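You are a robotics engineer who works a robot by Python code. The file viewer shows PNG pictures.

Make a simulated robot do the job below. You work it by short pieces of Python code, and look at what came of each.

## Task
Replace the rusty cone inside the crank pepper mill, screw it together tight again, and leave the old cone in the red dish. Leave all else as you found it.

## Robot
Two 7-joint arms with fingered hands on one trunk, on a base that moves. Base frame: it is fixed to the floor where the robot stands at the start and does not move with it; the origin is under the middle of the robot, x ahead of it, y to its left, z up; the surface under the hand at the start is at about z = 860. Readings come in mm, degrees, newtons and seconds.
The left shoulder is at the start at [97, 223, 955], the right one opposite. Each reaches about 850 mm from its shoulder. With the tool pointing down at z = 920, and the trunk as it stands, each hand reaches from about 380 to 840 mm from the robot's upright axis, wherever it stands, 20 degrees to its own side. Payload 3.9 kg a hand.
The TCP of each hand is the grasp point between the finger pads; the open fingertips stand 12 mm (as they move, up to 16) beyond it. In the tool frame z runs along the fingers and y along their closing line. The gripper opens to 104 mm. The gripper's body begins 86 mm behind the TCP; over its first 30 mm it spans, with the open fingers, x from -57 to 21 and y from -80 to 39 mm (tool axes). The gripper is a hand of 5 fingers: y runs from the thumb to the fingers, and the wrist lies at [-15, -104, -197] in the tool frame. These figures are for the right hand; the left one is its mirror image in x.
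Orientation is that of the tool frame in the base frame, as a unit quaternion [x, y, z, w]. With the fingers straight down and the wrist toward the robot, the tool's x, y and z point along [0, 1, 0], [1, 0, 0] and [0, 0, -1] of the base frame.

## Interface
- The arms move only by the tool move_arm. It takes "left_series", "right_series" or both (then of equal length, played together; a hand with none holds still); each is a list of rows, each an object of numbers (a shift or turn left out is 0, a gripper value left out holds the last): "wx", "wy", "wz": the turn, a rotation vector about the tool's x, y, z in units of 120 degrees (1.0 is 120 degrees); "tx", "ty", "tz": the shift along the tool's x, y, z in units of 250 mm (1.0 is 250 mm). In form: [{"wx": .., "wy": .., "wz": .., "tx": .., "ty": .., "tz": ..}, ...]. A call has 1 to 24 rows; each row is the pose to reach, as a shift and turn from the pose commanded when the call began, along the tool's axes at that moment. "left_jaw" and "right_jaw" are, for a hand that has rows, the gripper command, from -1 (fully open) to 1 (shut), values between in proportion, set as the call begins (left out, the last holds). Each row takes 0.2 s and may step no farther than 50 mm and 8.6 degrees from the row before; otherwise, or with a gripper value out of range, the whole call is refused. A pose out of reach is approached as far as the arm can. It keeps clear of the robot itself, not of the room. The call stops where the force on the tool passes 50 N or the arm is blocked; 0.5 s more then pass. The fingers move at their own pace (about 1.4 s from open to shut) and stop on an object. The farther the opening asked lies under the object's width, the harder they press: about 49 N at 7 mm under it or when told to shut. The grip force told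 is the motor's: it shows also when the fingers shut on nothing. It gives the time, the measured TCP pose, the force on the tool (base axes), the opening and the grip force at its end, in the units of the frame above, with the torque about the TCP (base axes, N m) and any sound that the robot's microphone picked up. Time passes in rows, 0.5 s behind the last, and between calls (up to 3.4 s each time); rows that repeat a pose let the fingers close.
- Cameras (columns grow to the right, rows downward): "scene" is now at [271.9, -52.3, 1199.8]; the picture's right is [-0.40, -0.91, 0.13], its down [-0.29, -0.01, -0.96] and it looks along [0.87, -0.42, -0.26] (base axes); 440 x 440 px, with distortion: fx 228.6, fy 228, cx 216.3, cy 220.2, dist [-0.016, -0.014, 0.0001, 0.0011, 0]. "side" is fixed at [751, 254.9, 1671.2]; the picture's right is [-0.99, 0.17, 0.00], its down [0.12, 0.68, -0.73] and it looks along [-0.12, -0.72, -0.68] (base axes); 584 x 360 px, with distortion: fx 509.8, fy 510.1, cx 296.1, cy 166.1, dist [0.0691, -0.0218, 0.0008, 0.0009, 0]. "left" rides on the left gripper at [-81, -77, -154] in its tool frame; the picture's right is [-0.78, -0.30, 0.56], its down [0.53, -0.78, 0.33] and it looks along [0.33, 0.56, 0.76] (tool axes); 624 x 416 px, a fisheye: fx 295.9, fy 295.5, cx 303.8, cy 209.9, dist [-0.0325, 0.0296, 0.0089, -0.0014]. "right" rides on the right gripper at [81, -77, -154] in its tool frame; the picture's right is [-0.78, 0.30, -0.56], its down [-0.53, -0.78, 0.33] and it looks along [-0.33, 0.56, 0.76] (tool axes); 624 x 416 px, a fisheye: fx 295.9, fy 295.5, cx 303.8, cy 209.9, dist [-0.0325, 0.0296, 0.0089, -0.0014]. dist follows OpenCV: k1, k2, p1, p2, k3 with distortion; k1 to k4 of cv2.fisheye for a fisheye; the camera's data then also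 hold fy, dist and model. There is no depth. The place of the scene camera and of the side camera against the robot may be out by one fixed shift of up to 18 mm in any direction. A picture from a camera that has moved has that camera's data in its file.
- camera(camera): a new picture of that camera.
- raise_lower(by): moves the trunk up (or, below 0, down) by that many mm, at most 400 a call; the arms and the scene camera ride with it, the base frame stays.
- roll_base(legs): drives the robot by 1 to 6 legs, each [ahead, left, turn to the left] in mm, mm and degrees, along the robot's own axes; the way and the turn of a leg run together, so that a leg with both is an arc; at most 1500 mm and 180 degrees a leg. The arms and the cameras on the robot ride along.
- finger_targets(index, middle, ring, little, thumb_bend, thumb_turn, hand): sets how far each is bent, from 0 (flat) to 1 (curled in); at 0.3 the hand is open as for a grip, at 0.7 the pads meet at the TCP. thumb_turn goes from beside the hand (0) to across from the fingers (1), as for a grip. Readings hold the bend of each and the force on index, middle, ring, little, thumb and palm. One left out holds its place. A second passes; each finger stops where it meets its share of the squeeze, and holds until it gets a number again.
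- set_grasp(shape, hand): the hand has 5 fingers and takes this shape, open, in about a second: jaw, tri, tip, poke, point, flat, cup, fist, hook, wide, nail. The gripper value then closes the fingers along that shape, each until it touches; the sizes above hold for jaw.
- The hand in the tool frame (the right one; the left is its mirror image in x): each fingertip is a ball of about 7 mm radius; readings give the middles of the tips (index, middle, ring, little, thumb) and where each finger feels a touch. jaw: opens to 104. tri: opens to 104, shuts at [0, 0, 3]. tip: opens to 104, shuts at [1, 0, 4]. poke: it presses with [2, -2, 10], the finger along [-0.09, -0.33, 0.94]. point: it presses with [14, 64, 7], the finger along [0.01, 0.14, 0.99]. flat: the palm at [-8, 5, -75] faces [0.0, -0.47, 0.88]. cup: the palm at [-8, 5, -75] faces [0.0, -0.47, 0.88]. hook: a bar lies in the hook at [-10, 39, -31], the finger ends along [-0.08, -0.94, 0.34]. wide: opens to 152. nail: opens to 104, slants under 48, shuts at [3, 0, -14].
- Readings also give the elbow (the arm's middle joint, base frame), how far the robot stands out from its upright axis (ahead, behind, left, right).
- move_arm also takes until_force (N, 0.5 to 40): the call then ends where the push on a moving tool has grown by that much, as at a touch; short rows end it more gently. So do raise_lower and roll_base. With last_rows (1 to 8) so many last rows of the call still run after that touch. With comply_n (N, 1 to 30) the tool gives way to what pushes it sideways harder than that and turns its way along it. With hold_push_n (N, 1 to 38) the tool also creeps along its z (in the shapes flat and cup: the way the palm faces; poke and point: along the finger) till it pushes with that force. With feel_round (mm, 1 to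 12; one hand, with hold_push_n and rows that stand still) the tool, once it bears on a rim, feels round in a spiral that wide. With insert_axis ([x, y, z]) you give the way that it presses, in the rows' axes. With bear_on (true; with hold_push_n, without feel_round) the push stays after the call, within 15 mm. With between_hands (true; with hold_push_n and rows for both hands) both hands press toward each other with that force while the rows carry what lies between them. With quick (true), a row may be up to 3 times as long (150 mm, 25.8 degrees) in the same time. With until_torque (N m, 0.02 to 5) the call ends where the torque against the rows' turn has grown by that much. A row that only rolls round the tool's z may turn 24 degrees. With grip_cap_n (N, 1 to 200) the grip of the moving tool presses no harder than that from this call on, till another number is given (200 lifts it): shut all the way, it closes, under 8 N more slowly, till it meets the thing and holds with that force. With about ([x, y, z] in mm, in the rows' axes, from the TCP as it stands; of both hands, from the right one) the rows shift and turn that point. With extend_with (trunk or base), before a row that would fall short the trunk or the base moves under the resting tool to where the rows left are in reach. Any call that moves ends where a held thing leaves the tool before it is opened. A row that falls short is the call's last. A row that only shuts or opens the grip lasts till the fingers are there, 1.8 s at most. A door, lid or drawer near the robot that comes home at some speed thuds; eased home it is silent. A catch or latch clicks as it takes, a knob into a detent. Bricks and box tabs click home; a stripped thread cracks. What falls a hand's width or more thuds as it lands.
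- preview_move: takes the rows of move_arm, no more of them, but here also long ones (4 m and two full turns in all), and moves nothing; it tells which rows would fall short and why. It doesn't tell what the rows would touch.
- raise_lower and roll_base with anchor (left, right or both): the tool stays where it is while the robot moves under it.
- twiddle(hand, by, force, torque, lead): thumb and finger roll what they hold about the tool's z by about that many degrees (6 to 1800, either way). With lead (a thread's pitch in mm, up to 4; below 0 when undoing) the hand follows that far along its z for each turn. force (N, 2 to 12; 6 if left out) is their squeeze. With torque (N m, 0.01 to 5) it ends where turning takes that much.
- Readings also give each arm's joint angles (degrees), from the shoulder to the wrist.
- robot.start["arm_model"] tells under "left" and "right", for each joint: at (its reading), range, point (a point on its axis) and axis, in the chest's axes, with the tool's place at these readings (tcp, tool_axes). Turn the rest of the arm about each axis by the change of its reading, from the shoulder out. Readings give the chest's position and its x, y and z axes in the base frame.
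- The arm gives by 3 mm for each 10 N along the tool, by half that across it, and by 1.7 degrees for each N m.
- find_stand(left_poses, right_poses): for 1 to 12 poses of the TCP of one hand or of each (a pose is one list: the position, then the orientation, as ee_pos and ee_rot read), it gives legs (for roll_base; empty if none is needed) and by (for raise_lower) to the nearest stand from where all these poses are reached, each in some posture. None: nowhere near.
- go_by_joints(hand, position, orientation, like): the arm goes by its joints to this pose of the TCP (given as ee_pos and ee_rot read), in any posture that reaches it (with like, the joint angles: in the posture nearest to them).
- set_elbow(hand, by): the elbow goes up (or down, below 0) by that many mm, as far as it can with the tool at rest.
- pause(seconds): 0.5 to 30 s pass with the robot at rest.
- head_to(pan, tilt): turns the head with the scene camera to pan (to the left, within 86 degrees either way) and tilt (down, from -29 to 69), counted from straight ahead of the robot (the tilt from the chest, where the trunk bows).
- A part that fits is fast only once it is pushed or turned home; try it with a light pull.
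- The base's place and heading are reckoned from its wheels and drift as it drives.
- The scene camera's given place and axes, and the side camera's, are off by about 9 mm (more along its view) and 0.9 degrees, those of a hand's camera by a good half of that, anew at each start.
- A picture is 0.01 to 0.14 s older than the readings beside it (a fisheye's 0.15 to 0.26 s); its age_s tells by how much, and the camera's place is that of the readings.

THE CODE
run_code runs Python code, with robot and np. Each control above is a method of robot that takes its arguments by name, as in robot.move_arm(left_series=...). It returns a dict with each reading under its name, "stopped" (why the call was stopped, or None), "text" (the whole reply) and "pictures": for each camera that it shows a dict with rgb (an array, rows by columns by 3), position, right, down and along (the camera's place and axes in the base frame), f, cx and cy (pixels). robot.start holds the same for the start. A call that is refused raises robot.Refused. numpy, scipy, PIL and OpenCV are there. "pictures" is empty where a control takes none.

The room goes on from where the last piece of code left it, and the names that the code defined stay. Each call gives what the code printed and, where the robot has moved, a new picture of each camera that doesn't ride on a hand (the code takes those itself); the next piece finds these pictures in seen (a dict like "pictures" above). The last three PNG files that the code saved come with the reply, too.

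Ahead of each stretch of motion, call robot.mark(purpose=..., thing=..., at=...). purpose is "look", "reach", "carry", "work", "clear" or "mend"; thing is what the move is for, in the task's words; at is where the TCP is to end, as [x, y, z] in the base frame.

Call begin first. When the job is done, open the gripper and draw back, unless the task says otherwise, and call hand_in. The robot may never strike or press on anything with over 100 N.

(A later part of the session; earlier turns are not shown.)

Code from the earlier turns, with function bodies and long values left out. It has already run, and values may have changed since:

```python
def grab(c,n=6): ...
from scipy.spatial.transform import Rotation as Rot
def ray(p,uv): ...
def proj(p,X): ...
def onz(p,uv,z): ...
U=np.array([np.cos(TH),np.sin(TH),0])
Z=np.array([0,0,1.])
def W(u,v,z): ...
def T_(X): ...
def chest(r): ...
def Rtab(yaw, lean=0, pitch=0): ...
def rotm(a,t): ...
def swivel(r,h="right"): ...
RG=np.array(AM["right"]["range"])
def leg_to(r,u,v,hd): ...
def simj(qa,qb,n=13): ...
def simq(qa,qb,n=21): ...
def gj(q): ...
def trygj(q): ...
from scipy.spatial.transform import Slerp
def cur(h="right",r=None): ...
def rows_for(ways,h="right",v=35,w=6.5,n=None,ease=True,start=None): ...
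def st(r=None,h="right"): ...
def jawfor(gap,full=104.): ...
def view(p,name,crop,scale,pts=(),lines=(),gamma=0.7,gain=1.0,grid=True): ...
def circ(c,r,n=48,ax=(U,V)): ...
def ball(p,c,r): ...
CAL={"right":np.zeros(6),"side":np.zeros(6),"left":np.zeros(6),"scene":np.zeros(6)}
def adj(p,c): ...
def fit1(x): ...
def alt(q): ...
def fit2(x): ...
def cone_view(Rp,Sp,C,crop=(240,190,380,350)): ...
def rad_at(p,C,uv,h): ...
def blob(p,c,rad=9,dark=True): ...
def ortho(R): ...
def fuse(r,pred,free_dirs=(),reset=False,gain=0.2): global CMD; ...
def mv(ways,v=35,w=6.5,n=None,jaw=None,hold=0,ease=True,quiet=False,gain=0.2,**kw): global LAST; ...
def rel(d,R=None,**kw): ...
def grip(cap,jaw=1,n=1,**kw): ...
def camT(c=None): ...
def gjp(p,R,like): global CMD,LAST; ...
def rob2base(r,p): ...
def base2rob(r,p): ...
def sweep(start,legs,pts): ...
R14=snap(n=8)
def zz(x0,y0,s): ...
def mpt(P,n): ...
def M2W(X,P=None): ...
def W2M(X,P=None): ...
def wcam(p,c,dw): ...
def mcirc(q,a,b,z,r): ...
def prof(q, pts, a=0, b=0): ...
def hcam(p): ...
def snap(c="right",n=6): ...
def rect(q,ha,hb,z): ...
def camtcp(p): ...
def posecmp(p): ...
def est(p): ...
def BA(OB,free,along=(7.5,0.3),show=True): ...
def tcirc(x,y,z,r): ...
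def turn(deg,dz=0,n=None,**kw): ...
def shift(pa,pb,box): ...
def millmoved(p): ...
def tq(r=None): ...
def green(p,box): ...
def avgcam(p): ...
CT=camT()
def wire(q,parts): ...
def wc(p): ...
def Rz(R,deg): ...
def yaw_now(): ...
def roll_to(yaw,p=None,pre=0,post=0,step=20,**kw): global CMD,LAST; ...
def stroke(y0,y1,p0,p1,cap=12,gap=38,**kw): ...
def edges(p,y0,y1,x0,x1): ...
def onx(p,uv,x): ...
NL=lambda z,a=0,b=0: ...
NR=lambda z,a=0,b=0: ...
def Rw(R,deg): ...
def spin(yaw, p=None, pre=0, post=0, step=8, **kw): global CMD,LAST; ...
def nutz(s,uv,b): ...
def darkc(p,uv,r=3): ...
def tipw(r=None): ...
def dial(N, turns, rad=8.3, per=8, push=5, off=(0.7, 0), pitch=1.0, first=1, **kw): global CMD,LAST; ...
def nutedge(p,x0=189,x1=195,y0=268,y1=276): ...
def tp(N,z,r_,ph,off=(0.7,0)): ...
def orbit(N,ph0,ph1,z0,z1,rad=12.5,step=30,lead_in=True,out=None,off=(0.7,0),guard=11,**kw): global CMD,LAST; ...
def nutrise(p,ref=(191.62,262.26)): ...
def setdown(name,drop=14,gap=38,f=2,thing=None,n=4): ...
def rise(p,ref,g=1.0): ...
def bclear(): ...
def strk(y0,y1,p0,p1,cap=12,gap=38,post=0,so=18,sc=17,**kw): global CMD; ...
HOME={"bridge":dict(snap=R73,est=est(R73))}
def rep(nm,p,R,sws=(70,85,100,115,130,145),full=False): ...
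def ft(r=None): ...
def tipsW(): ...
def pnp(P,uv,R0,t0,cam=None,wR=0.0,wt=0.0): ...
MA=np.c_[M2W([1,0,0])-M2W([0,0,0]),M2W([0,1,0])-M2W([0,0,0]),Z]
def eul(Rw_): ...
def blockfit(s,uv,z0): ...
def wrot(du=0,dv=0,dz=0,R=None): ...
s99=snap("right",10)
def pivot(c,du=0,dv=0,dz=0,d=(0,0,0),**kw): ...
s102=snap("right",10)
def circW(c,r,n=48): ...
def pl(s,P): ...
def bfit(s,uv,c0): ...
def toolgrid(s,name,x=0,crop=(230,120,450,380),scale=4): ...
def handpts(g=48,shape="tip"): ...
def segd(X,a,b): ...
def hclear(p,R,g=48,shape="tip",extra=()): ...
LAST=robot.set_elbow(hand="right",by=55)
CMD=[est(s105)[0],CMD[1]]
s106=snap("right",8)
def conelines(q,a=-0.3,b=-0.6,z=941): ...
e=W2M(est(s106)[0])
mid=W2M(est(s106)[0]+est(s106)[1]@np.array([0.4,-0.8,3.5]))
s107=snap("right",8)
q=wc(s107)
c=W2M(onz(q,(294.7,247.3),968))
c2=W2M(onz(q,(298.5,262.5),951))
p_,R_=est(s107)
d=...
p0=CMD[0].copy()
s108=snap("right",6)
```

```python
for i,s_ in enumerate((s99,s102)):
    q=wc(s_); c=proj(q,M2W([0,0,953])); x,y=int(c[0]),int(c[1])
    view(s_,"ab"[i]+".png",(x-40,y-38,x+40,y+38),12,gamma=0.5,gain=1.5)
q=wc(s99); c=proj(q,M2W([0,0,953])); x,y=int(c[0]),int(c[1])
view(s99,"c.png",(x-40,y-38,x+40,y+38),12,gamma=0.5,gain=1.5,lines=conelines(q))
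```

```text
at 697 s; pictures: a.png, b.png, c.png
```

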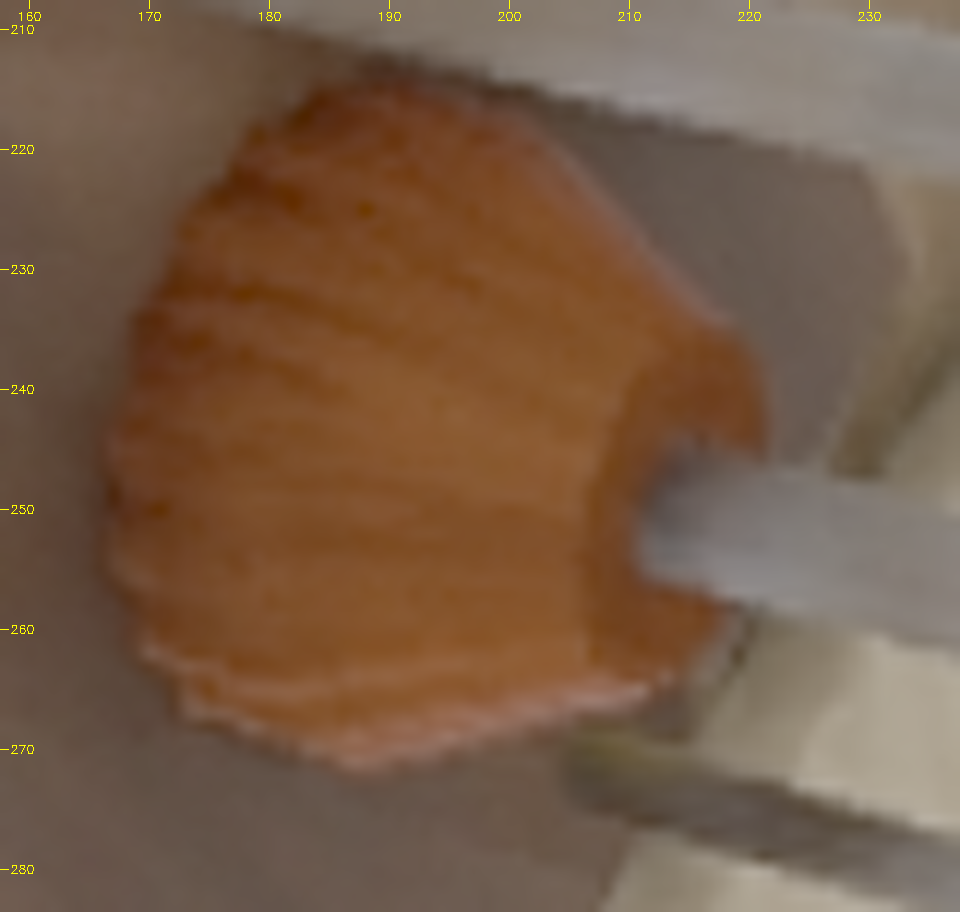

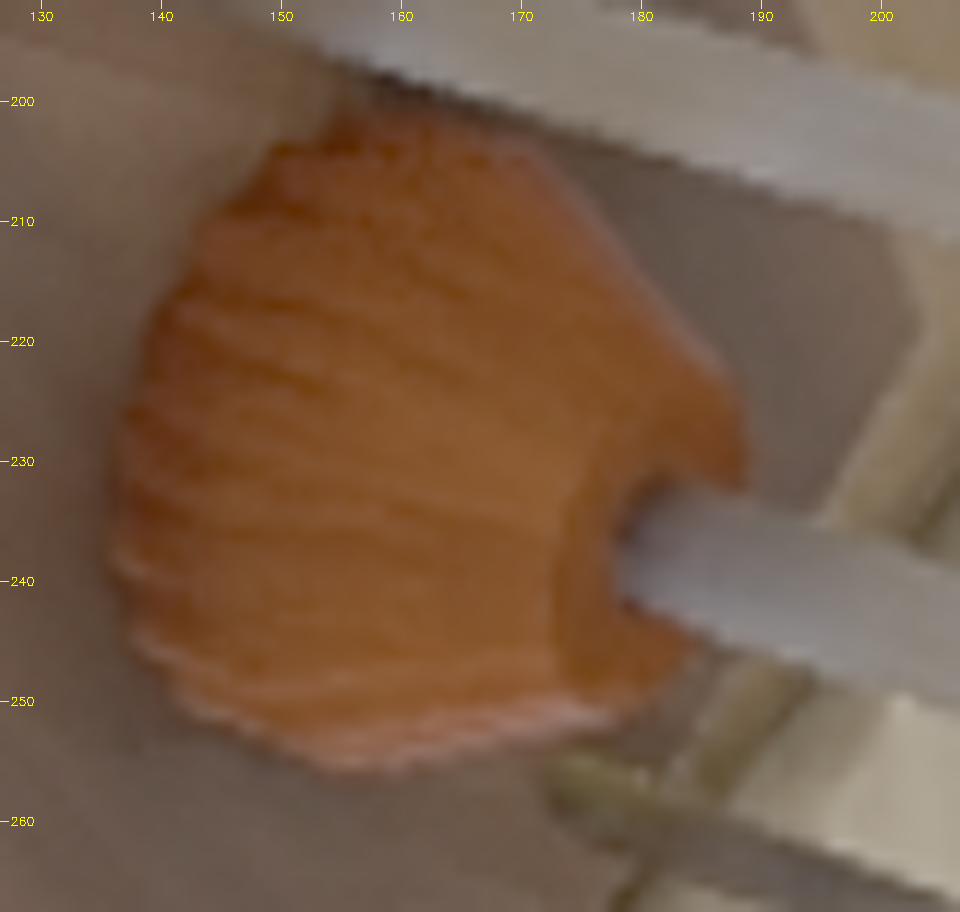

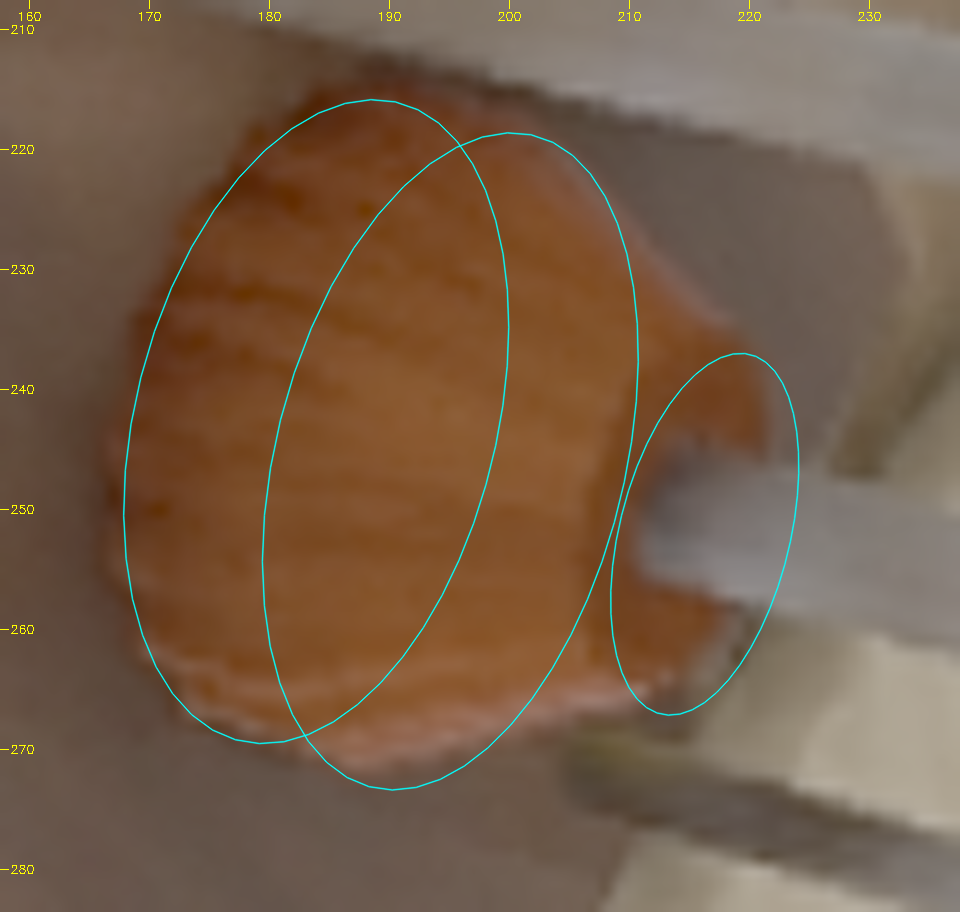

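```python
cp,cR=chest(LAST); print(RG)
RN=Rtab(0.7-27,-74)
def ctcp(c,R,z): # TCP so that the pinch middle is over c at height z
    return c+Z*(z-c[2])-R@np.array([0.4,-0.8,3.5])
c0=M2W([-0.3,-0.6,941])
EXTRA=[("sleeve",W(510,-87,860),W(510,-87,923),13),("blkback",W(424,-27,921),W(424,-127,921),12),("bridge",W(473,-20,872),W(473,-120,872),14)]
for z in (949.5,1000,1060,1100):
    p_=ctcp(c0,RN,z); rep("N z%d"%z,p_,RN,full=True); print("    ",hclear(p_,RN,48,"tip",EXTRA),T_(p_+RN@np.array([81,-77,-154.])))
sl=Slerp([0,1],Rot.from_matrix([CMD[1],RN]))
PATH=[(M2W([-22,0,1010]),0.0),(M2W([-38,12,1065]),0.2),(M2W([-32,28,1110]),0.5),(M2W([-8,18,1118]),0.8),(ctcp(c0,RN,1090),1.0),(ctcp(c0,RN,1055),1.0)]
for p_,t in PATH:
    rep("t%.2f"%t,p_,sl(t).as_matrix()); print("    ",hclear(p_,sl(t).as_matrix(),48,"tip"))
for nm,p_,R_ in [("old a",W(320,-45,869),Rtab(0,-72)),("old b",W(305,-120,869),Rtab(0,-45)),("old c",W(165,-45,869),Rtab(0,-72)),("new",W(246,-44,869),Rtab(0,-72)),("new y15",W(246,-44,869),Rtab(15,-72)),("new y-27",W(246,-44,869),Rtab(-27,-72))]: rep(nm,p_,R_,full=True)
```

```text
[[ -66.  170.]
 [ -23.  147.]
 [-147.  147.]
 [   2.  144.]
 [-164.  164.]
 [-115.  115.]
 [-172.  172.]]
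N z949         621  | 201/ 25(j4) | 199/ 25(j4) | 200/ 25(j4) | 204/ 25(j4) | 210/ 25(j4) | 219/ 25(j4) [ 60.  17. -61.  27. -20. -76.  25.]
     {'board': 249, 'studL': 2, 'studR': 32, 'shaft': 18, 'zmin': 895, 'sleeve': 22, 'blkback': 14, 'bridge': 10} [470.1 -49.4 915.4]
N z1000        603  | 176/ 31(j6) | 171/ 30(j6) | 172/ 29(j6) | 178/ 30(j6) | 188/ 33(j6) | 202/ 36(j6) [ 61.  23. -61.  42. -18. -84.  18.]
     {'board': 224, 'studL': 2, 'studR': 32, 'shaft': 18, 'zmin': 946, 'sleeve': 37, 'blkback': 32, 'bridge': 60} [470.1 -49.4 965.9]
N z1060        585  | 174/ 26(j6) | 161/ 24(j6) | 158/ 24(j6) | 163/ 25(j6) | 175/ 27(j6) | 192/ 31(j6) [ 64.  27. -60.  51. -16. -90.  12.]
     {'board': 198, 'studL': 29, 'studR': 42, 'shaft': 18, 'zmin': 1006, 'sleeve': 84, 'blkback': 83, 'bridge': 120} [ 470.1  -49.4 1025.9]
N z1100        577  | 183/ 24(j6) | 166/ 22(j6) | 157/ 21(j6) | 159/ 22(j6) | 170/ 25(j6) | 188/ 29(j6) [ 67.  29. -60.  55. -14. -92.   8.]
     {'board': 189, 'studL': 67, 'studR': 72, 'shaft': 24, 'zmin': 1046, 'sleeve': 120, 'blkback': 120, 'bridge': 160} [ 470.1  -49.4 1065.9]
t0.00          479  |  77/ 22(j7) |  71/ 33(j7) |  69/ 44(j7) |  71/ 46(j6) |  76/ 44(j6) |  83/ 42(j6) 
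     {'board': 55, 'studL': 16, 'studR': 14, 'shaft': 24, 'zmin': 999}
t0.20          471  | 135/ 22(j3) | 130/ 38(j6) | 117/ 32(j6) | 109/ 27(j6) | 107/ 24(j6) | 114/ 23(j6) 
     {'board': 86, 'studL': 40, 'studR': 45, 'shaft': 23, 'zmin': 1048}
t0.50          506  | 200/ 27(j3) | 175/ 21(j6) | 152/ 16(j6) | 137/ 12(j6) | 136/ 11(j6) | 150/ 13(j6) 
     {'board': 155, 'studL': 72, 'studR': 89, 'shaft': 27, 'zmin': 1090}
t0.80          556  | 200/ 22(j6) | 176/ 18(j6) | 159/ 16(j6) | 153/ 15(j6) | 160/ 16(j6) | 178/ 20(j6) 
     {'board': 182, 'studL': 77, 'studR': 92, 'shaft': 32, 'zmin': 1102}
t1.00          579  | 180/ 25(j6) | 164/ 22(j6) | 156/ 22(j6) | 159/ 23(j6) | 171/ 25(j6) | 189/ 29(j6) 
     {'board': 190, 'studL': 57, 'studR': 63, 'shaft': 19, 'zmin': 1036}
t1.00          586  | 173/ 27(j6) | 161/ 25(j6) | 158/ 24(j6) | 164/ 25(j6) | 176/ 28(j6) | 193/ 32(j6) 
     {'board': 200, 'studL': 25, 'studR': 39, 'shaft': 18, 'zmin': 1001}
old a          459  | 167/  7(j6) | 158/  7(j6) | 164/ 10(j6) | 182/ 15(j6) | 210/ 21(j6) | 245/ 30(j6) [  31.   33.  -72.   94.  -32. -100.   28.]
old b          405  | 153/ 31(j3) | 155/ 36(j6) | 162/ 36(j4) | 174/ 36(j4) | 190/ 36(j4) | 204/ 36(j4) [ 14.  48. -40. 108. -10. -77.  27.]
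old c          369  | 157/-12(j6) | 158/-11(j6) | 181/ -7(j6) | 215/  0(j6) | 251/  9(j6) | 288/ 20(j6) [  18.   45.  -81.  116.  -40. -115.   36.]
new            411  | 159/ -2(j6) | 155/ -1(j6) | 169/  1(j6) | 194/  7(j6) | 226/ 15(j6) | 262/ 25(j6) [  24.   39.  -75.  106.  -36. -107.   31.]
new y15        385  | 154/  5(j6) | 171/ 10(j6) | 193/ 17(j6) | 220/ 25(j6) | 249/ 31(j4) | 278/ 31(j4) [ 12.  45. -65. 112. -46. -89.  26.]
new y-27       477  | 187/ -5(j6) | 172/-10(j6) | 171/-12(j6) | 184/-10(j6) | 209/ -5(j6) | 244/  1(j6) [  36.   28.  -76.   89.  -17. -126.   41.]
at 697 s; pictures: none, as the robot has not moved
```

```python
pm,Rm=cur(); CMD=[pm,CMD[1]]
sl=Slerp([0,1],Rot.from_matrix([CMD[1],RN]))
PATH=[(M2W([-20,0,995]),0.0),(M2W([-36,10,1055]),0.17),(M2W([-32,26,1098]),0.48),(M2W([-10,18,1108]),0.8),(ctcp(c0,RN,1085),1.0),(ctcp(c0,RN,1052),1.0)]
ways=[(p_,sl(t).as_matrix()) for p_,t in PATH]
for p_,t in PATH: print(hclear(p_,sl(t).as_matrix(),48,"tip"))
rows=rows_for(ways+[(ctcp(c0,RN,949),RN)],start=tuple(CMD),v=45,w=8.4); print(len(rows))
rows=rows_for(ways+[(ctcp(c0,RN,949),RN)],start=tuple(CMD),n=22)
print(robot.preview_move(right_series=rows)["text"]); print(len(rows_for(ways,start=tuple(CMD),v=35,w=7.5)))
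```

```text
{'board': 57, 'studL': 14, 'studR': 13, 'shaft': 23, 'zmin': 984}
{'board': 80, 'studL': 33, 'studR': 37, 'shaft': 24, 'zmin': 1039}
{'board': 151, 'studL': 62, 'studR': 78, 'shaft': 17, 'zmin': 1078}
{'board': 182, 'studL': 69, 'studR': 83, 'shaft': 22, 'zmin': 1092}
{'board': 191, 'studL': 53, 'studR': 59, 'shaft': 18, 'zmin': 1031}
{'board': 201, 'studL': 22, 'studR': 38, 'shaft': 18, 'zmin': 998}
20
every row is in reach
right fingertips at the last pose, as now bent (base frame): [[819.0, -282.0, 949.0], [844.0, -239.0, 972.0], [845.0, -234.0, 990.0], [846.0, -231.0, 1003.0], [802.0, -261.0, 950.0]]
20
at 697 s; pictures: scene, side
```

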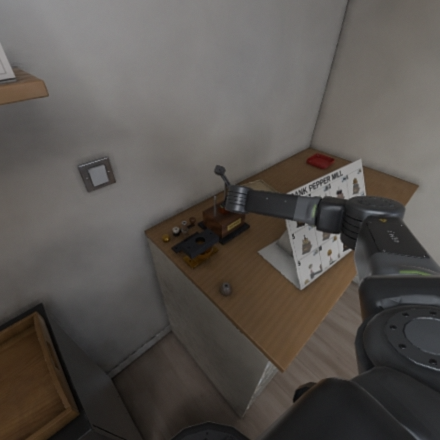

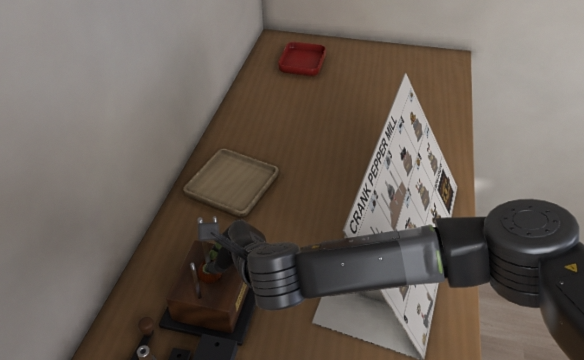

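```python
robot.mark(purpose="mend",thing="rusty cone",at=ctcp(c0,RN,949.5).tolist())
r=mv([(CMD[0]-U*5+Z*4,None)],n=2,ease=False,jaw=jawfor(48),gain=0,quiet=True)
r=mv(ways,v=33,w=7.3,gain=0.3); print(ft(),bclear())
s109=snap("right",8); q=wc(s109)
def studlines(q,a=-0.3,b=-0.6): return [proj(q,np.array([M2W([a,b+y,z]) for z in np.linspace(941,top,12)])) for y,top in ((47.8,1030),(0,1080),(-47.8,1030))]
view(s109,"a.png",(100,120,420,360),3.5,gamma=0.55,lines=conelines(q)+studlines(q))
print(W2M(est(s109)[0]),W2M(CMD[0]),LAST["right_fingertips"], eul(est(s109)[1]@RN.T@MA))
```

```text
t 701.9 stop: None | tcp [ 461.  -232.5 1050.4] F [-0.4  0.1 -0.8] M [0.03, -0.01, -0.04] gap 48.0 grip 0.0 ff [0.1, 0.1, 0.0, 0.1, 0.1, 0.1]
   q [82.2, 29.8, -107.4, 53.2, 20.9, -90.0, 31.7] sw 73 board 168 elbow [ 170.1  -83.2 1226.7] chestz 1272.9
   >> right joints allow a turn about the tool's z of: [40.0, -60.0]
([-0.4, 0.1, -0.8], [0.03, 0.0, -0.04]) 168.11643588511103
[  -0.6    5.9 1050.6] [   1.1    3.1 1052.5] [[0.3, 30.5, 3.8], [-8.4, -4.2, -47.0], [-25.1, -7.4, -55.5], [-37.2, -8.3, -62.7], [0.0, -33.0, 3.5]] [-0.1 -0.1  0.1]
at 702 s; pictures: scene, side, a.png
```

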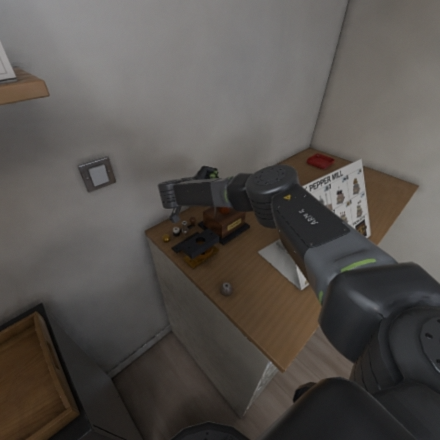

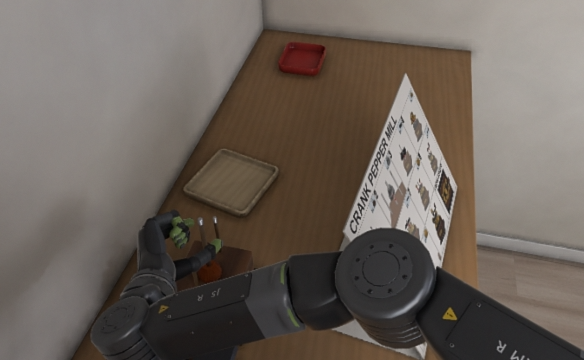

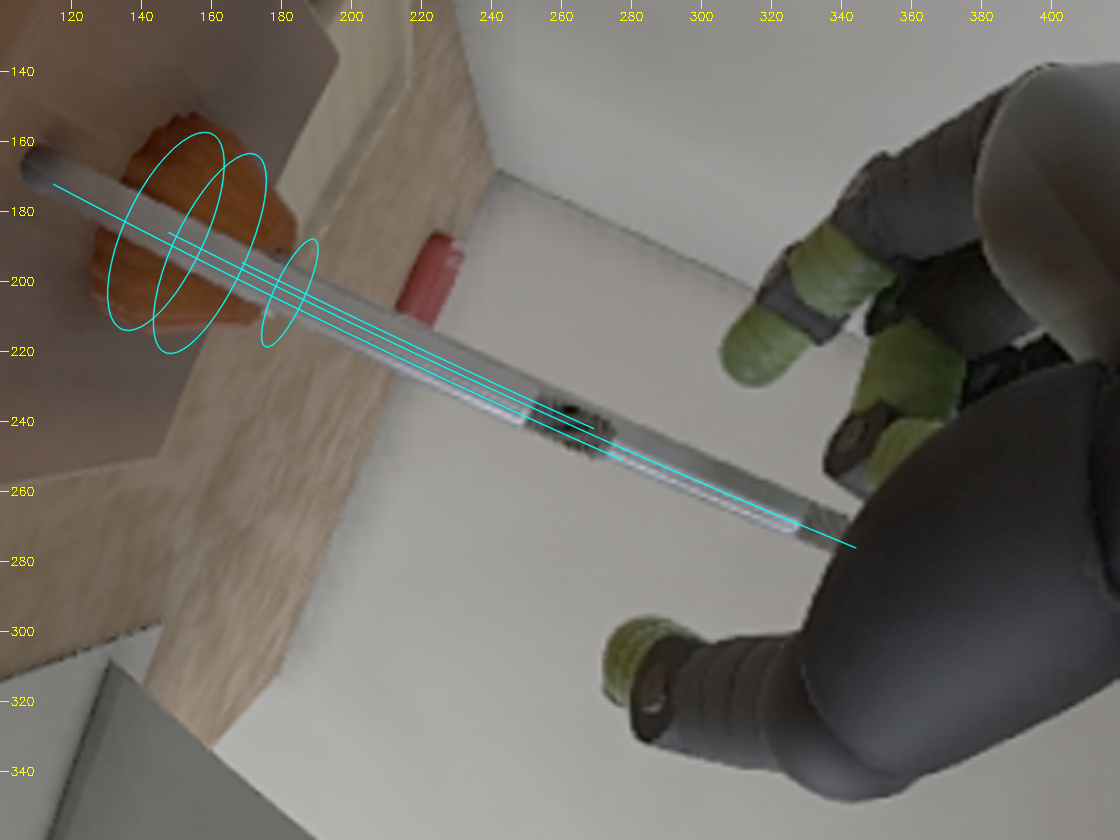

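```python
tg=ctcp(c0,RN,975); print(W2M(tg))
CMD=[est(s109)[0],CMD[1]]
r=mv([(ctcp(c0,RN,1040)+U*0.8,None),(tg+U*0.8,None)],n=10,ease=False,until_force=2,gain=0); print(ft(),bclear(),LAST["right_touch"] if "right_touch" in LAST else "")
s110=snap("right",8); q=wc(s110)
view(s110,"a.png",(160,140,400,360),4.5,gamma=0.55,lines=conelines(q)+studlines(q))
print(W2M(est(s110)[0]),W2M(CMD[0]), eul(est(s110)[1]@RN.T@MA))
```

```text
[  1.9   1.9 976.3]
t 706.0 stop: None | tcp [ 466.7 -237.9  977.5] F [-0.3  0.2  0. ] M [-0.07, -0.04, 0.0] gap 48.0 grip 0.0 ff [0.0, 0.0, 0.1, 0.0, 0.0, 0.0]
   q [73.2, 22.5, -106.4, 37.0, 18.8, -81.5, 34.9] sw 73 board 182 elbow [ 178.9  -43.1 1178.3] chestz 1272.9
   >> right joints allow a turn about the tool's z of: [20.0, -50.0]
([-0.3, 0.2, 0.0], [-0.05, -0.06, 0.0]) 182.09248004022234 
[  4.3   0.6 977.5] [  2.7   1.9 976.3] [-0.1 -0.   0. ]
at 706 s; pictures: scene, side, a.png
```

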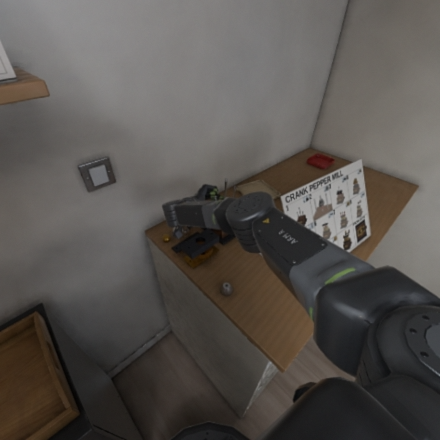

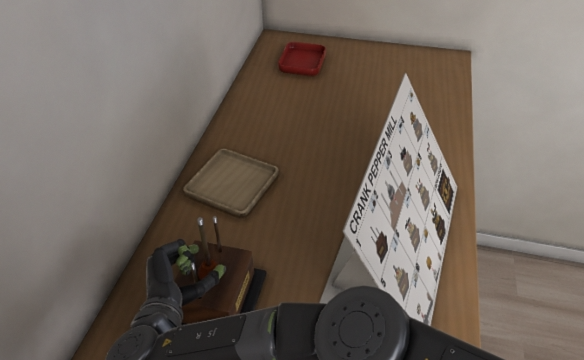

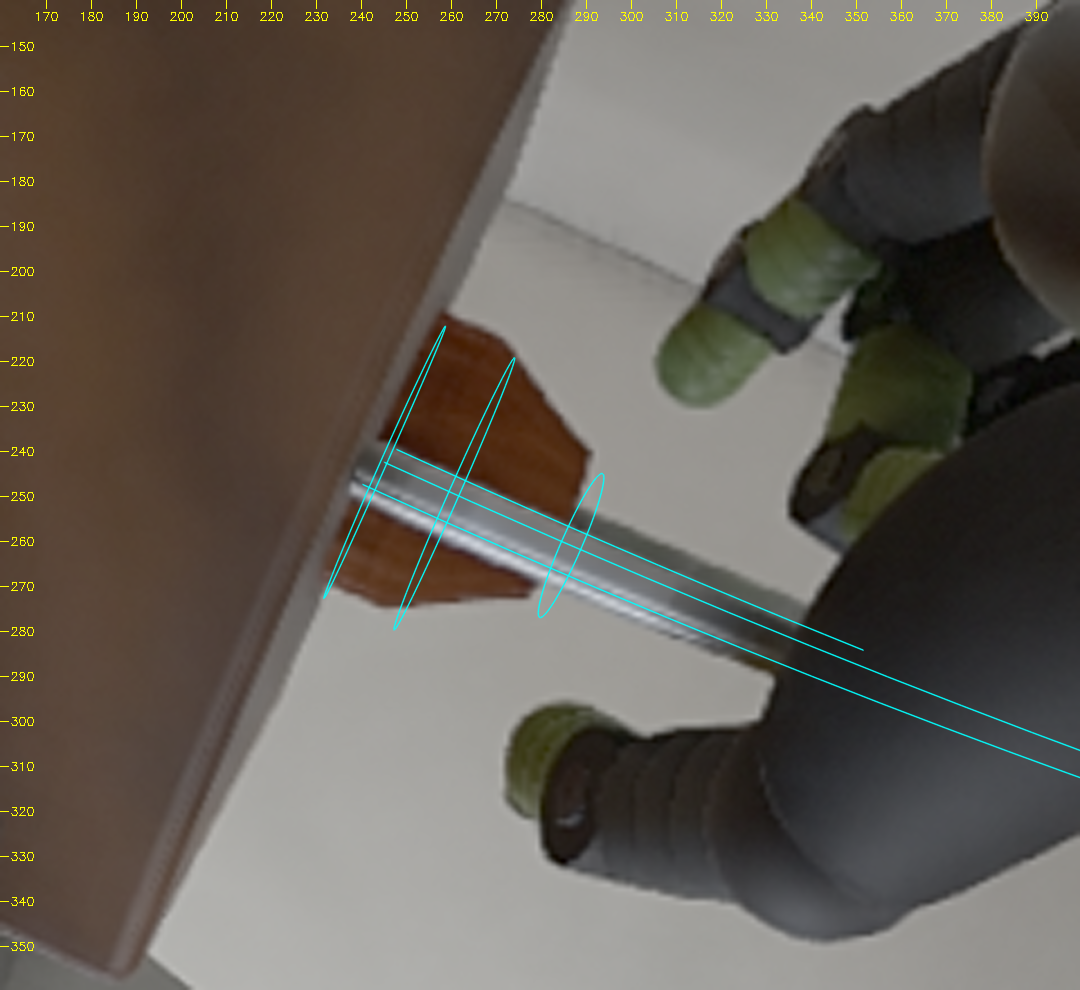

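```python
print(CAL.keys())
p=grab("side",10); qs=adj(p,CAL["side"]) if "side" in CAL else p
p_,R_=est(s110)
def ball(q,c,r): 
    d=c-np.array(q["position"]); d/=np.linalg.norm(d); e1=np.cross(d,Z); e1/=np.linalg.norm(e1); e2=np.cross(d,e1)
    return proj(q,np.array([c+r*(np.cos(t)*e1+np.sin(t)*e2) for t in np.linspace(0,2*np.pi,30)]))
view(p,"a.png",(160,205,245,295),11,gamma=0.55,gain=1.3,lines=studlines(qs)+conelines(qs)+[ball(qs,p_+R_@t,7) for t in s110["tips"][[0,4]]])
view(p,"b.png",(160,205,245,295),11,gamma=0.55,gain=1.3)
```

```text
dict_keys(['right', 'side', 'left', 'scene'])
at 706 s; pictures: a.png, b.png
```

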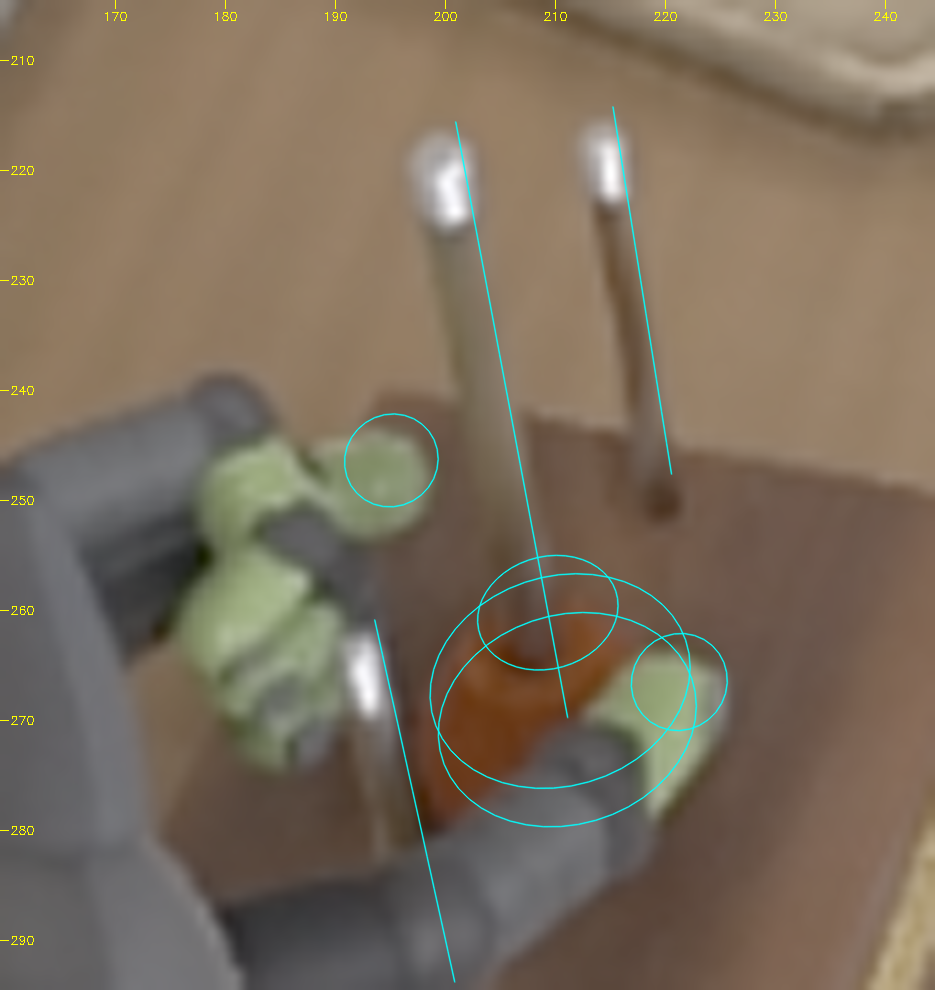

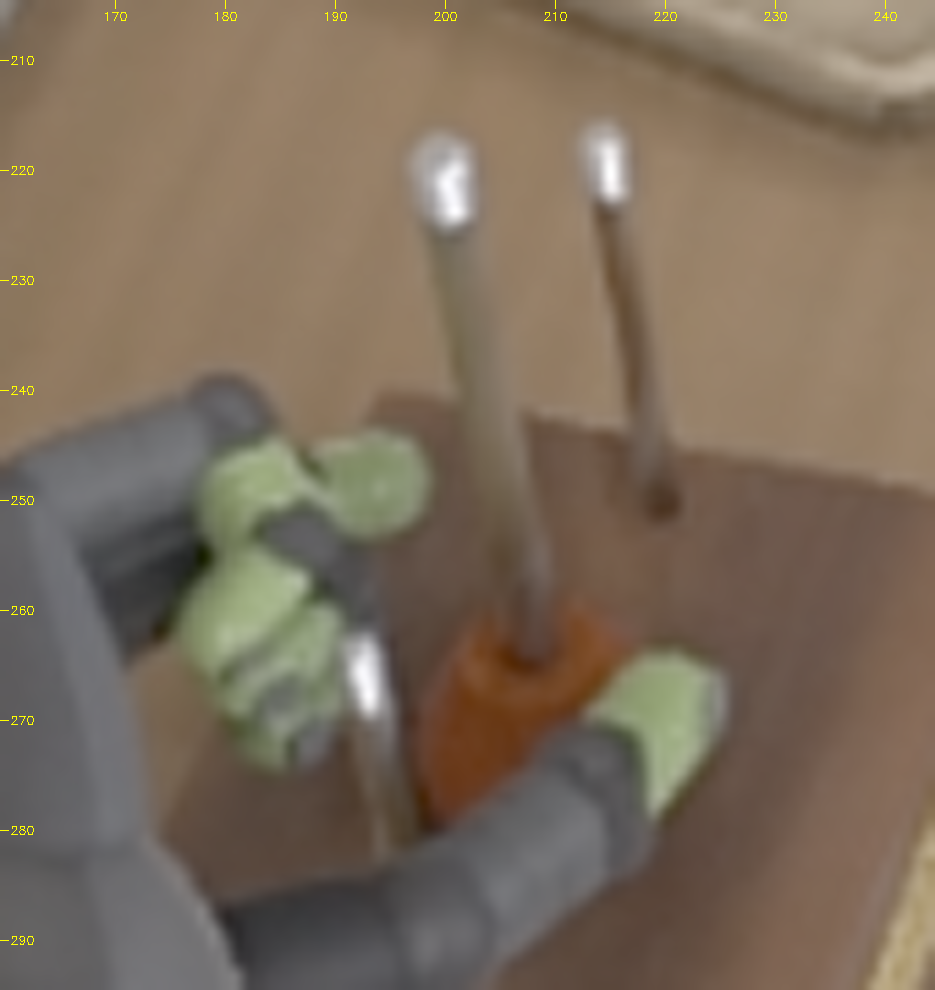

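```python
r=rel(MA@np.array([0,0.6,-31]),n=8,ease=False,until_force=1.8); print(ft(),LAST["right_touch"] if "right_touch" in LAST else "")
s111=snap("right",8); q=wc(s111)
view(s111,"a.png",(200,140,400,360),4.5,gamma=0.55,lines=conelines(q)+studlines(q))
p=grab("side",10); p_,R_=est(s111); view(p,"b.png",(160,215,245,305),10,gamma=0.55,gain=1.3,lines=conelines(qs)+[ball(qs,p_+R_@t,7) for t in s111["tips"][[0,4]]])
print(W2M(est(s111)[0]),W2M(CMD[0]), tipsW()[[0,4]])
```

```text
t 708.0 stop: None | tcp [ 465.9 -238.6  949.1] F [ 0.8  0.2 -0.3] M [-0.03, -0.01, 0.01] gap 48.0 grip 0.0 ff [0.0, 0.0, 0.0, 0.0, 0.1, 0.0]
   q [69.4, 18.2, -105.9, 27.6, 18.1, -76.7, 35.8] sw 72 board 199 elbow [ 182.1  -22.6 1155.2] chestz 1272.9
   >> right joints allow a turn about the tool's z of: [10.0, -40.0]
([0.8, 0.2, -0.3], [-0.02, -0.02, 0.01]) 
[  4.   -0.3 948.6] [  2.7   2.5 945.3] [[ 29.7 -17.5 947.8]
 [-26.8  11.5 948.1]]
at 708 s; pictures: scene, side, a.png, b.png
```

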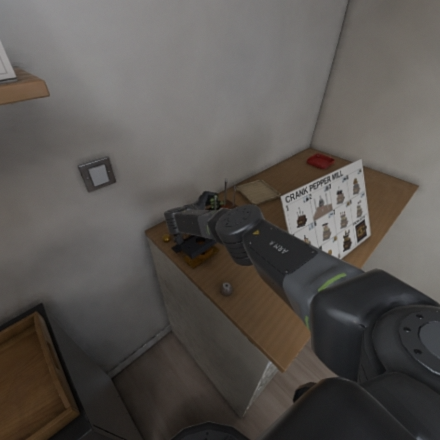

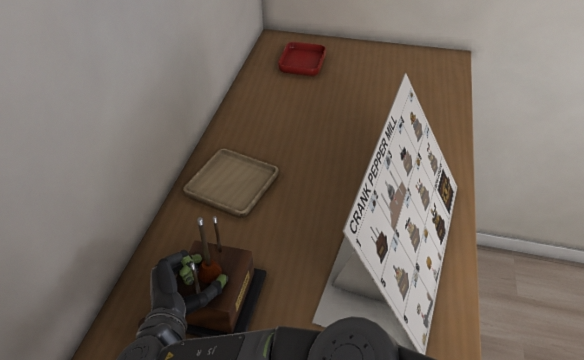

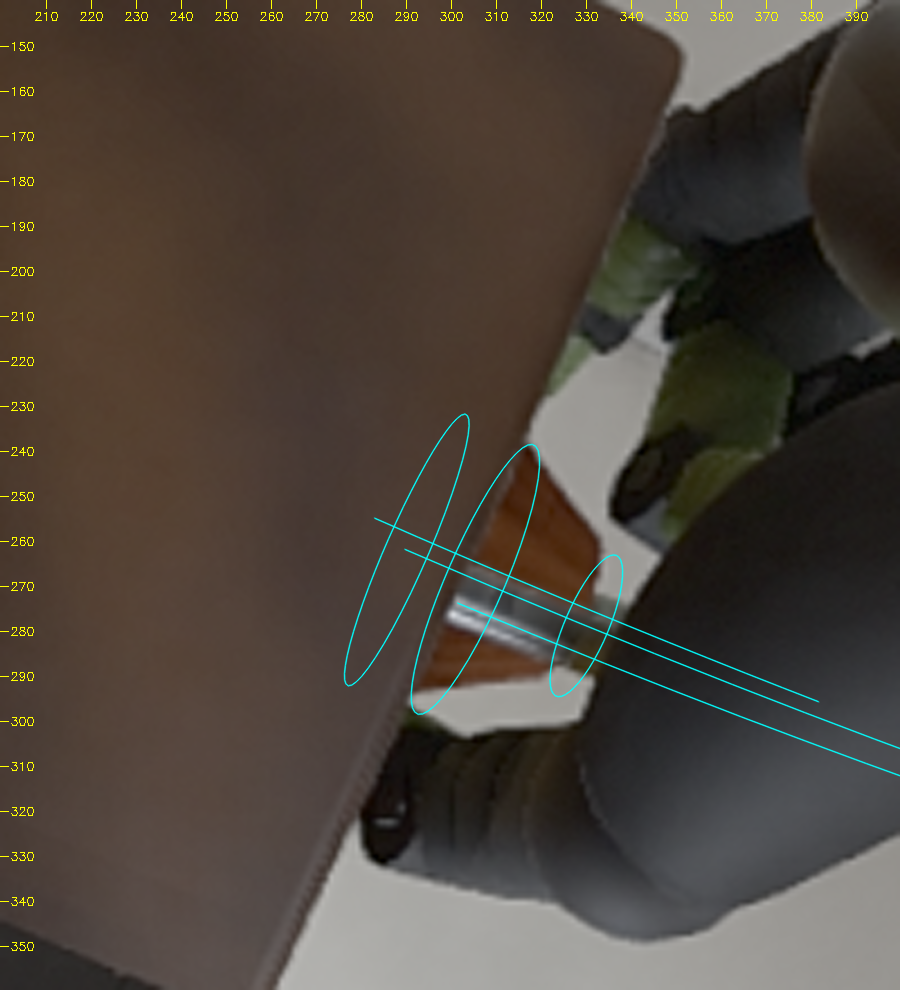

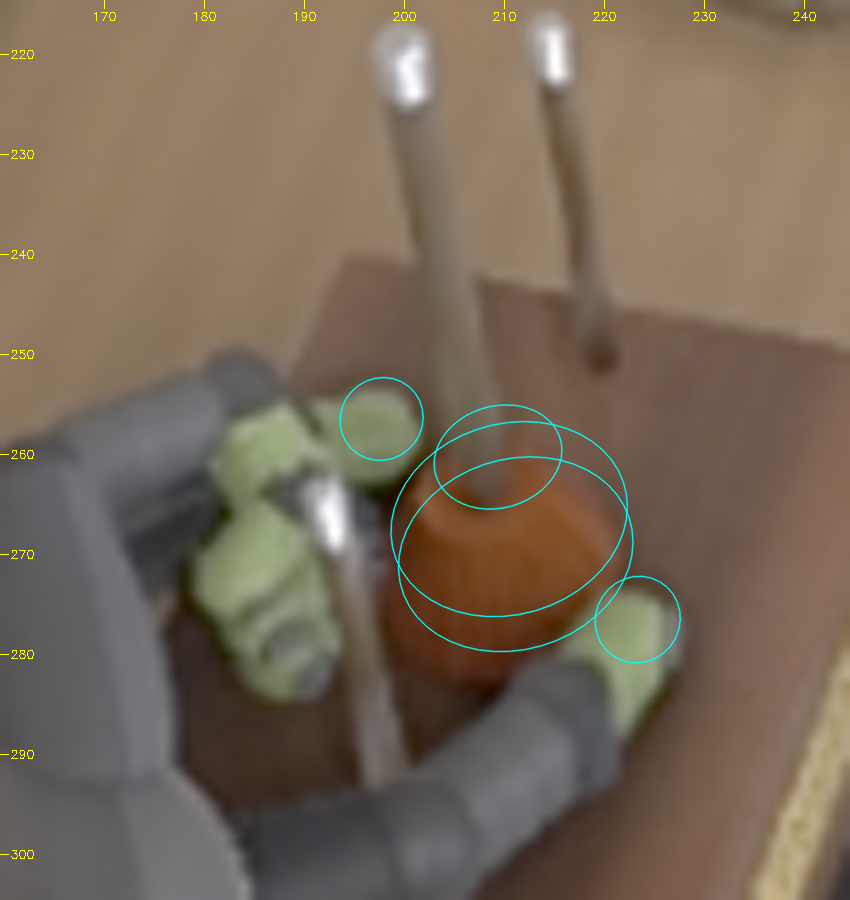

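```python
r=rel(MA@np.array([0.5,2.0,-6]),n=4,ease=False,until_force=1.5); print(ft(),LAST["right_touch"] if "right_touch" in LAST else "")
s112=snap("right",8); q=wc(s112)
view(s112,"a.png",(260,200,380,340),7,gamma=0.55,lines=conelines(q)+studlines(q))
p=grab("side",10); p_,R_=est(s112); view(p,"b.png",(160,215,245,305),10,gamma=0.55,gain=1.3,lines=conelines(qs)+[ball(qs,p_+R_@t,7) for t in s112["tips"][[0,4]]])
print(W2M(est(s112)[0]),W2M(CMD[0]), tipsW()[[0,4]])
```

```text
t 709.1 stop: stopped in row 3 (right hand): the force on the tool changed by as much as was asked; the commanded pose now lies on the row's line, as far along as the tool got | tcp [ 464.3 -239.2  946.1] F [ 0.6 -1.2  1.8] M [-0.01, 0.03, -0.04] gap 47.5 grip 0.2 ff [0.5, 0.0, 0.1, 0.0, 1.1, 0.1]
   q [69.0, 17.7, -105.7, 26.6, 18.0, -76.2, 35.8] sw 73 board 202 elbow [ 180.6  -19.1 1154.3] chestz 1272.9
   >> right_touch: [[6.5, 31.1, 5.6], -, -, -, [5.9, -31.8, 4.5]]
   >> right joints allow a turn about the tool's z of: [10.0, -40.0]
   >> stopped in row 3 (right hand): the force on the tool changed by as much as was asked; the commanded pose now lies on the row's line, as far along as the tool got
([0.6, -1.2, 1.8], [-0.02, 0.02, -0.04]) [[6.5, 31.1, 5.6], None, None, None, [5.9, -31.8, 4.5]]
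[  3.6  -0.2 946.2] [  2.6   2.  946.8] [[ 28.1 -18.1 944.8]
 [-27.1  10.6 946.1]]
at 709 s; pictures: scene, side, a.png, b.png
```

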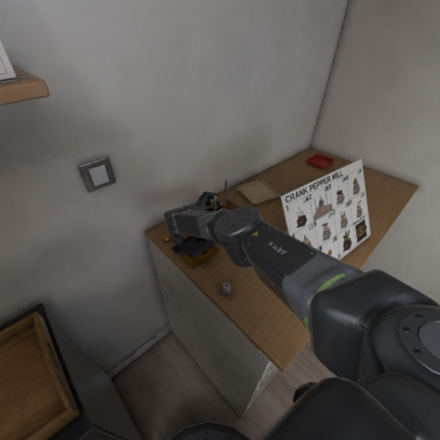

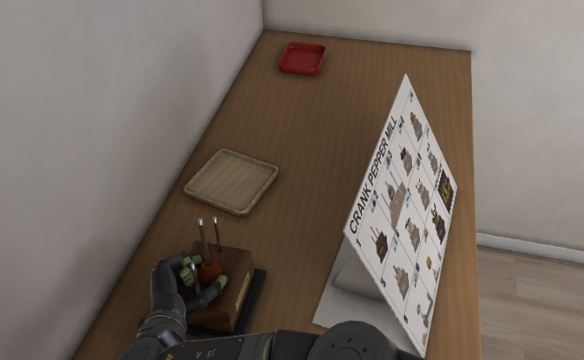

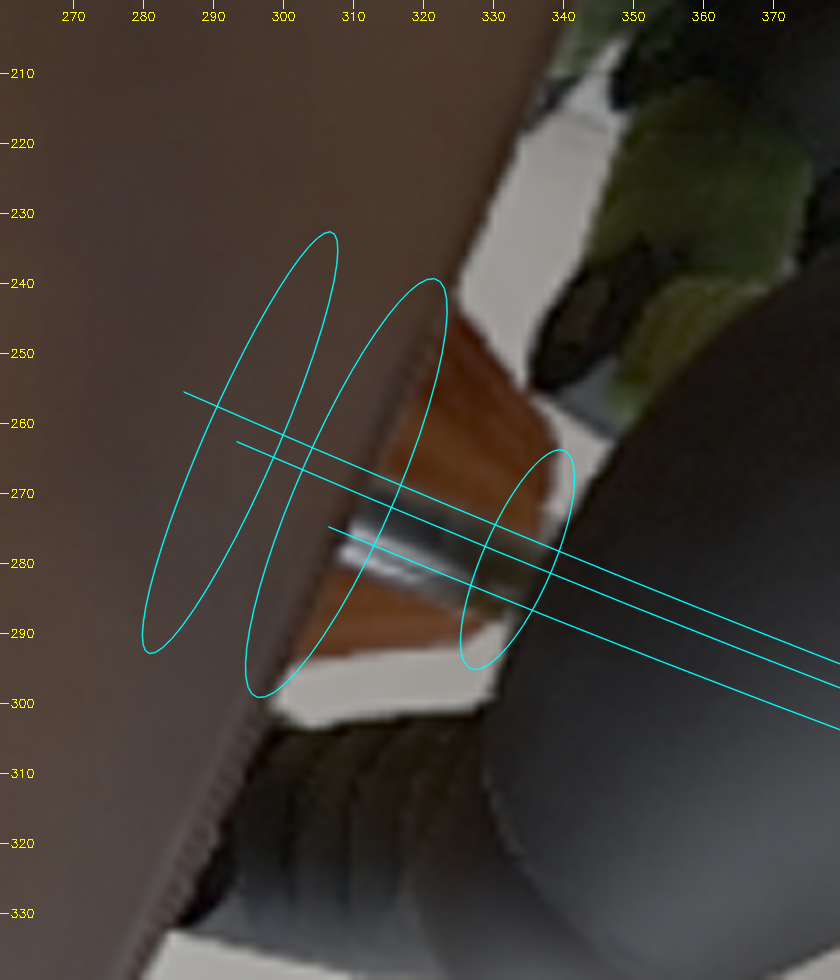

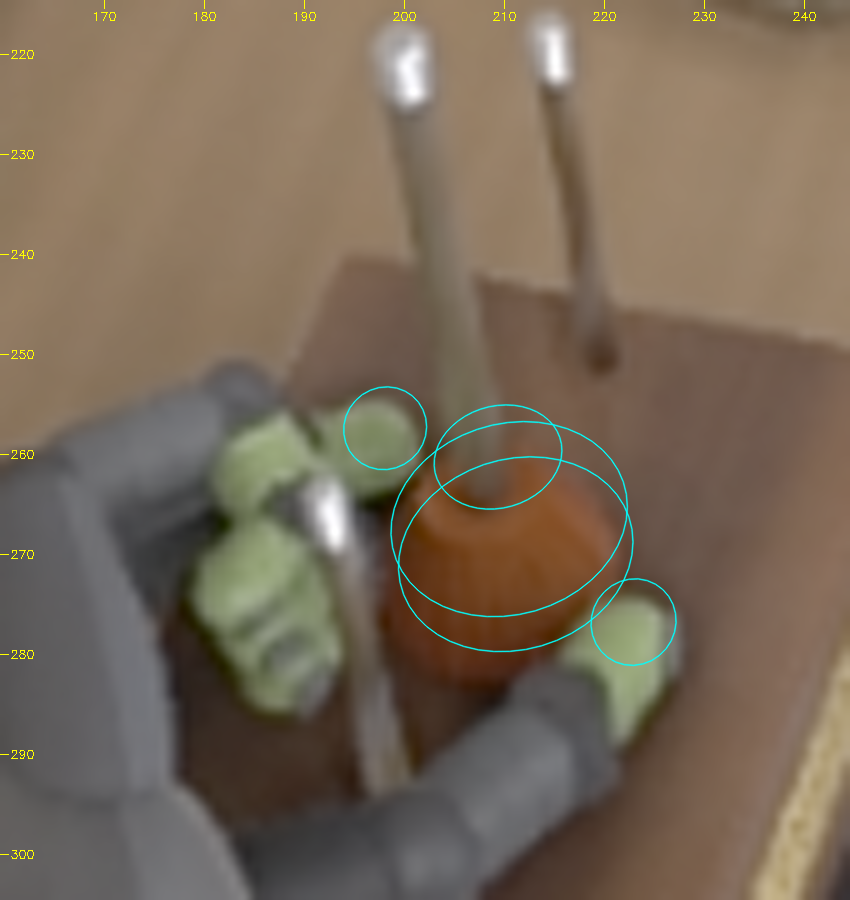

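```python
r=rel(MA@np.array([1.0,2.8,0.8]),n=2,ease=False); print(ft(),LAST["right_touch"] if "right_touch" in LAST else "")
def green(p,c,rad=5.5):
    a=np.asarray(p["rgb"]).astype(float); g=a[...,1]-0.5*(a[...,0]+a[...,2]); Y,X=np.mgrid[:a.shape[0],:a.shape[1]]; c=np.array(c,float)
    for i in range(1):
        w=np.clip(g-4,0,14)*(np.hypot(X-c[0],Y-c[1])<rad); c=np.array([(w*X).sum(),(w*Y).sum()])/w.sum()
    return c
p2=grab("side",10); s113=snap("right",6); p_,R_=est(s113)
print(green(p,(197,259)),green(p2,(197,259.5)),green(p,(222,278)),green(p2,(222,278.5)))
view(p2,"b.png",(160,215,245,305),10,gamma=0.55,gain=1.3,lines=conelines(qs)+[ball(qs,p_+R_@t,7) for t in s113["tips"][[0,4]]])
print(W2M(p_),W2M(CMD[0]), tipsW()[[0,4]])
```

```text
t 709.9 stop: None | tcp [ 465.7 -235.8  949.3] F [-0.5  0.2  0.7] M [0.0, 0.02, 0.02] gap 47.7 grip 0.1 ff [0.0, 0.0, 0.0, 0.0, 0.7, 0.1]
   q [69.2, 17.6, -105.7, 26.9, 18.0, -76.6, 35.7] sw 73 board 203 elbow [ 185.2  -18.5 1157.2] chestz 1272.9
   >> right_touch: [-, -, -, -, [6.9, -31.6, 4.2]]
   >> right joints allow a turn about the tool's z of: [10.0, -40.0]
([-0.5, 0.2, 0.7], [-0.01, 0.02, 0.02]) [None, None, None, None, [6.9, -31.6, 4.2]]
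[196.2 259.2] [195.7 259.9] [221.9 279.2] [221.3 279.9]
[  4.7   2.1 948.1] [  3.6   4.8 947.6] [[ 29.5 -14.7 948. ]
 [-25.9  14.6 947.6]]
at 710 s; pictures: scene, side, b.png
```

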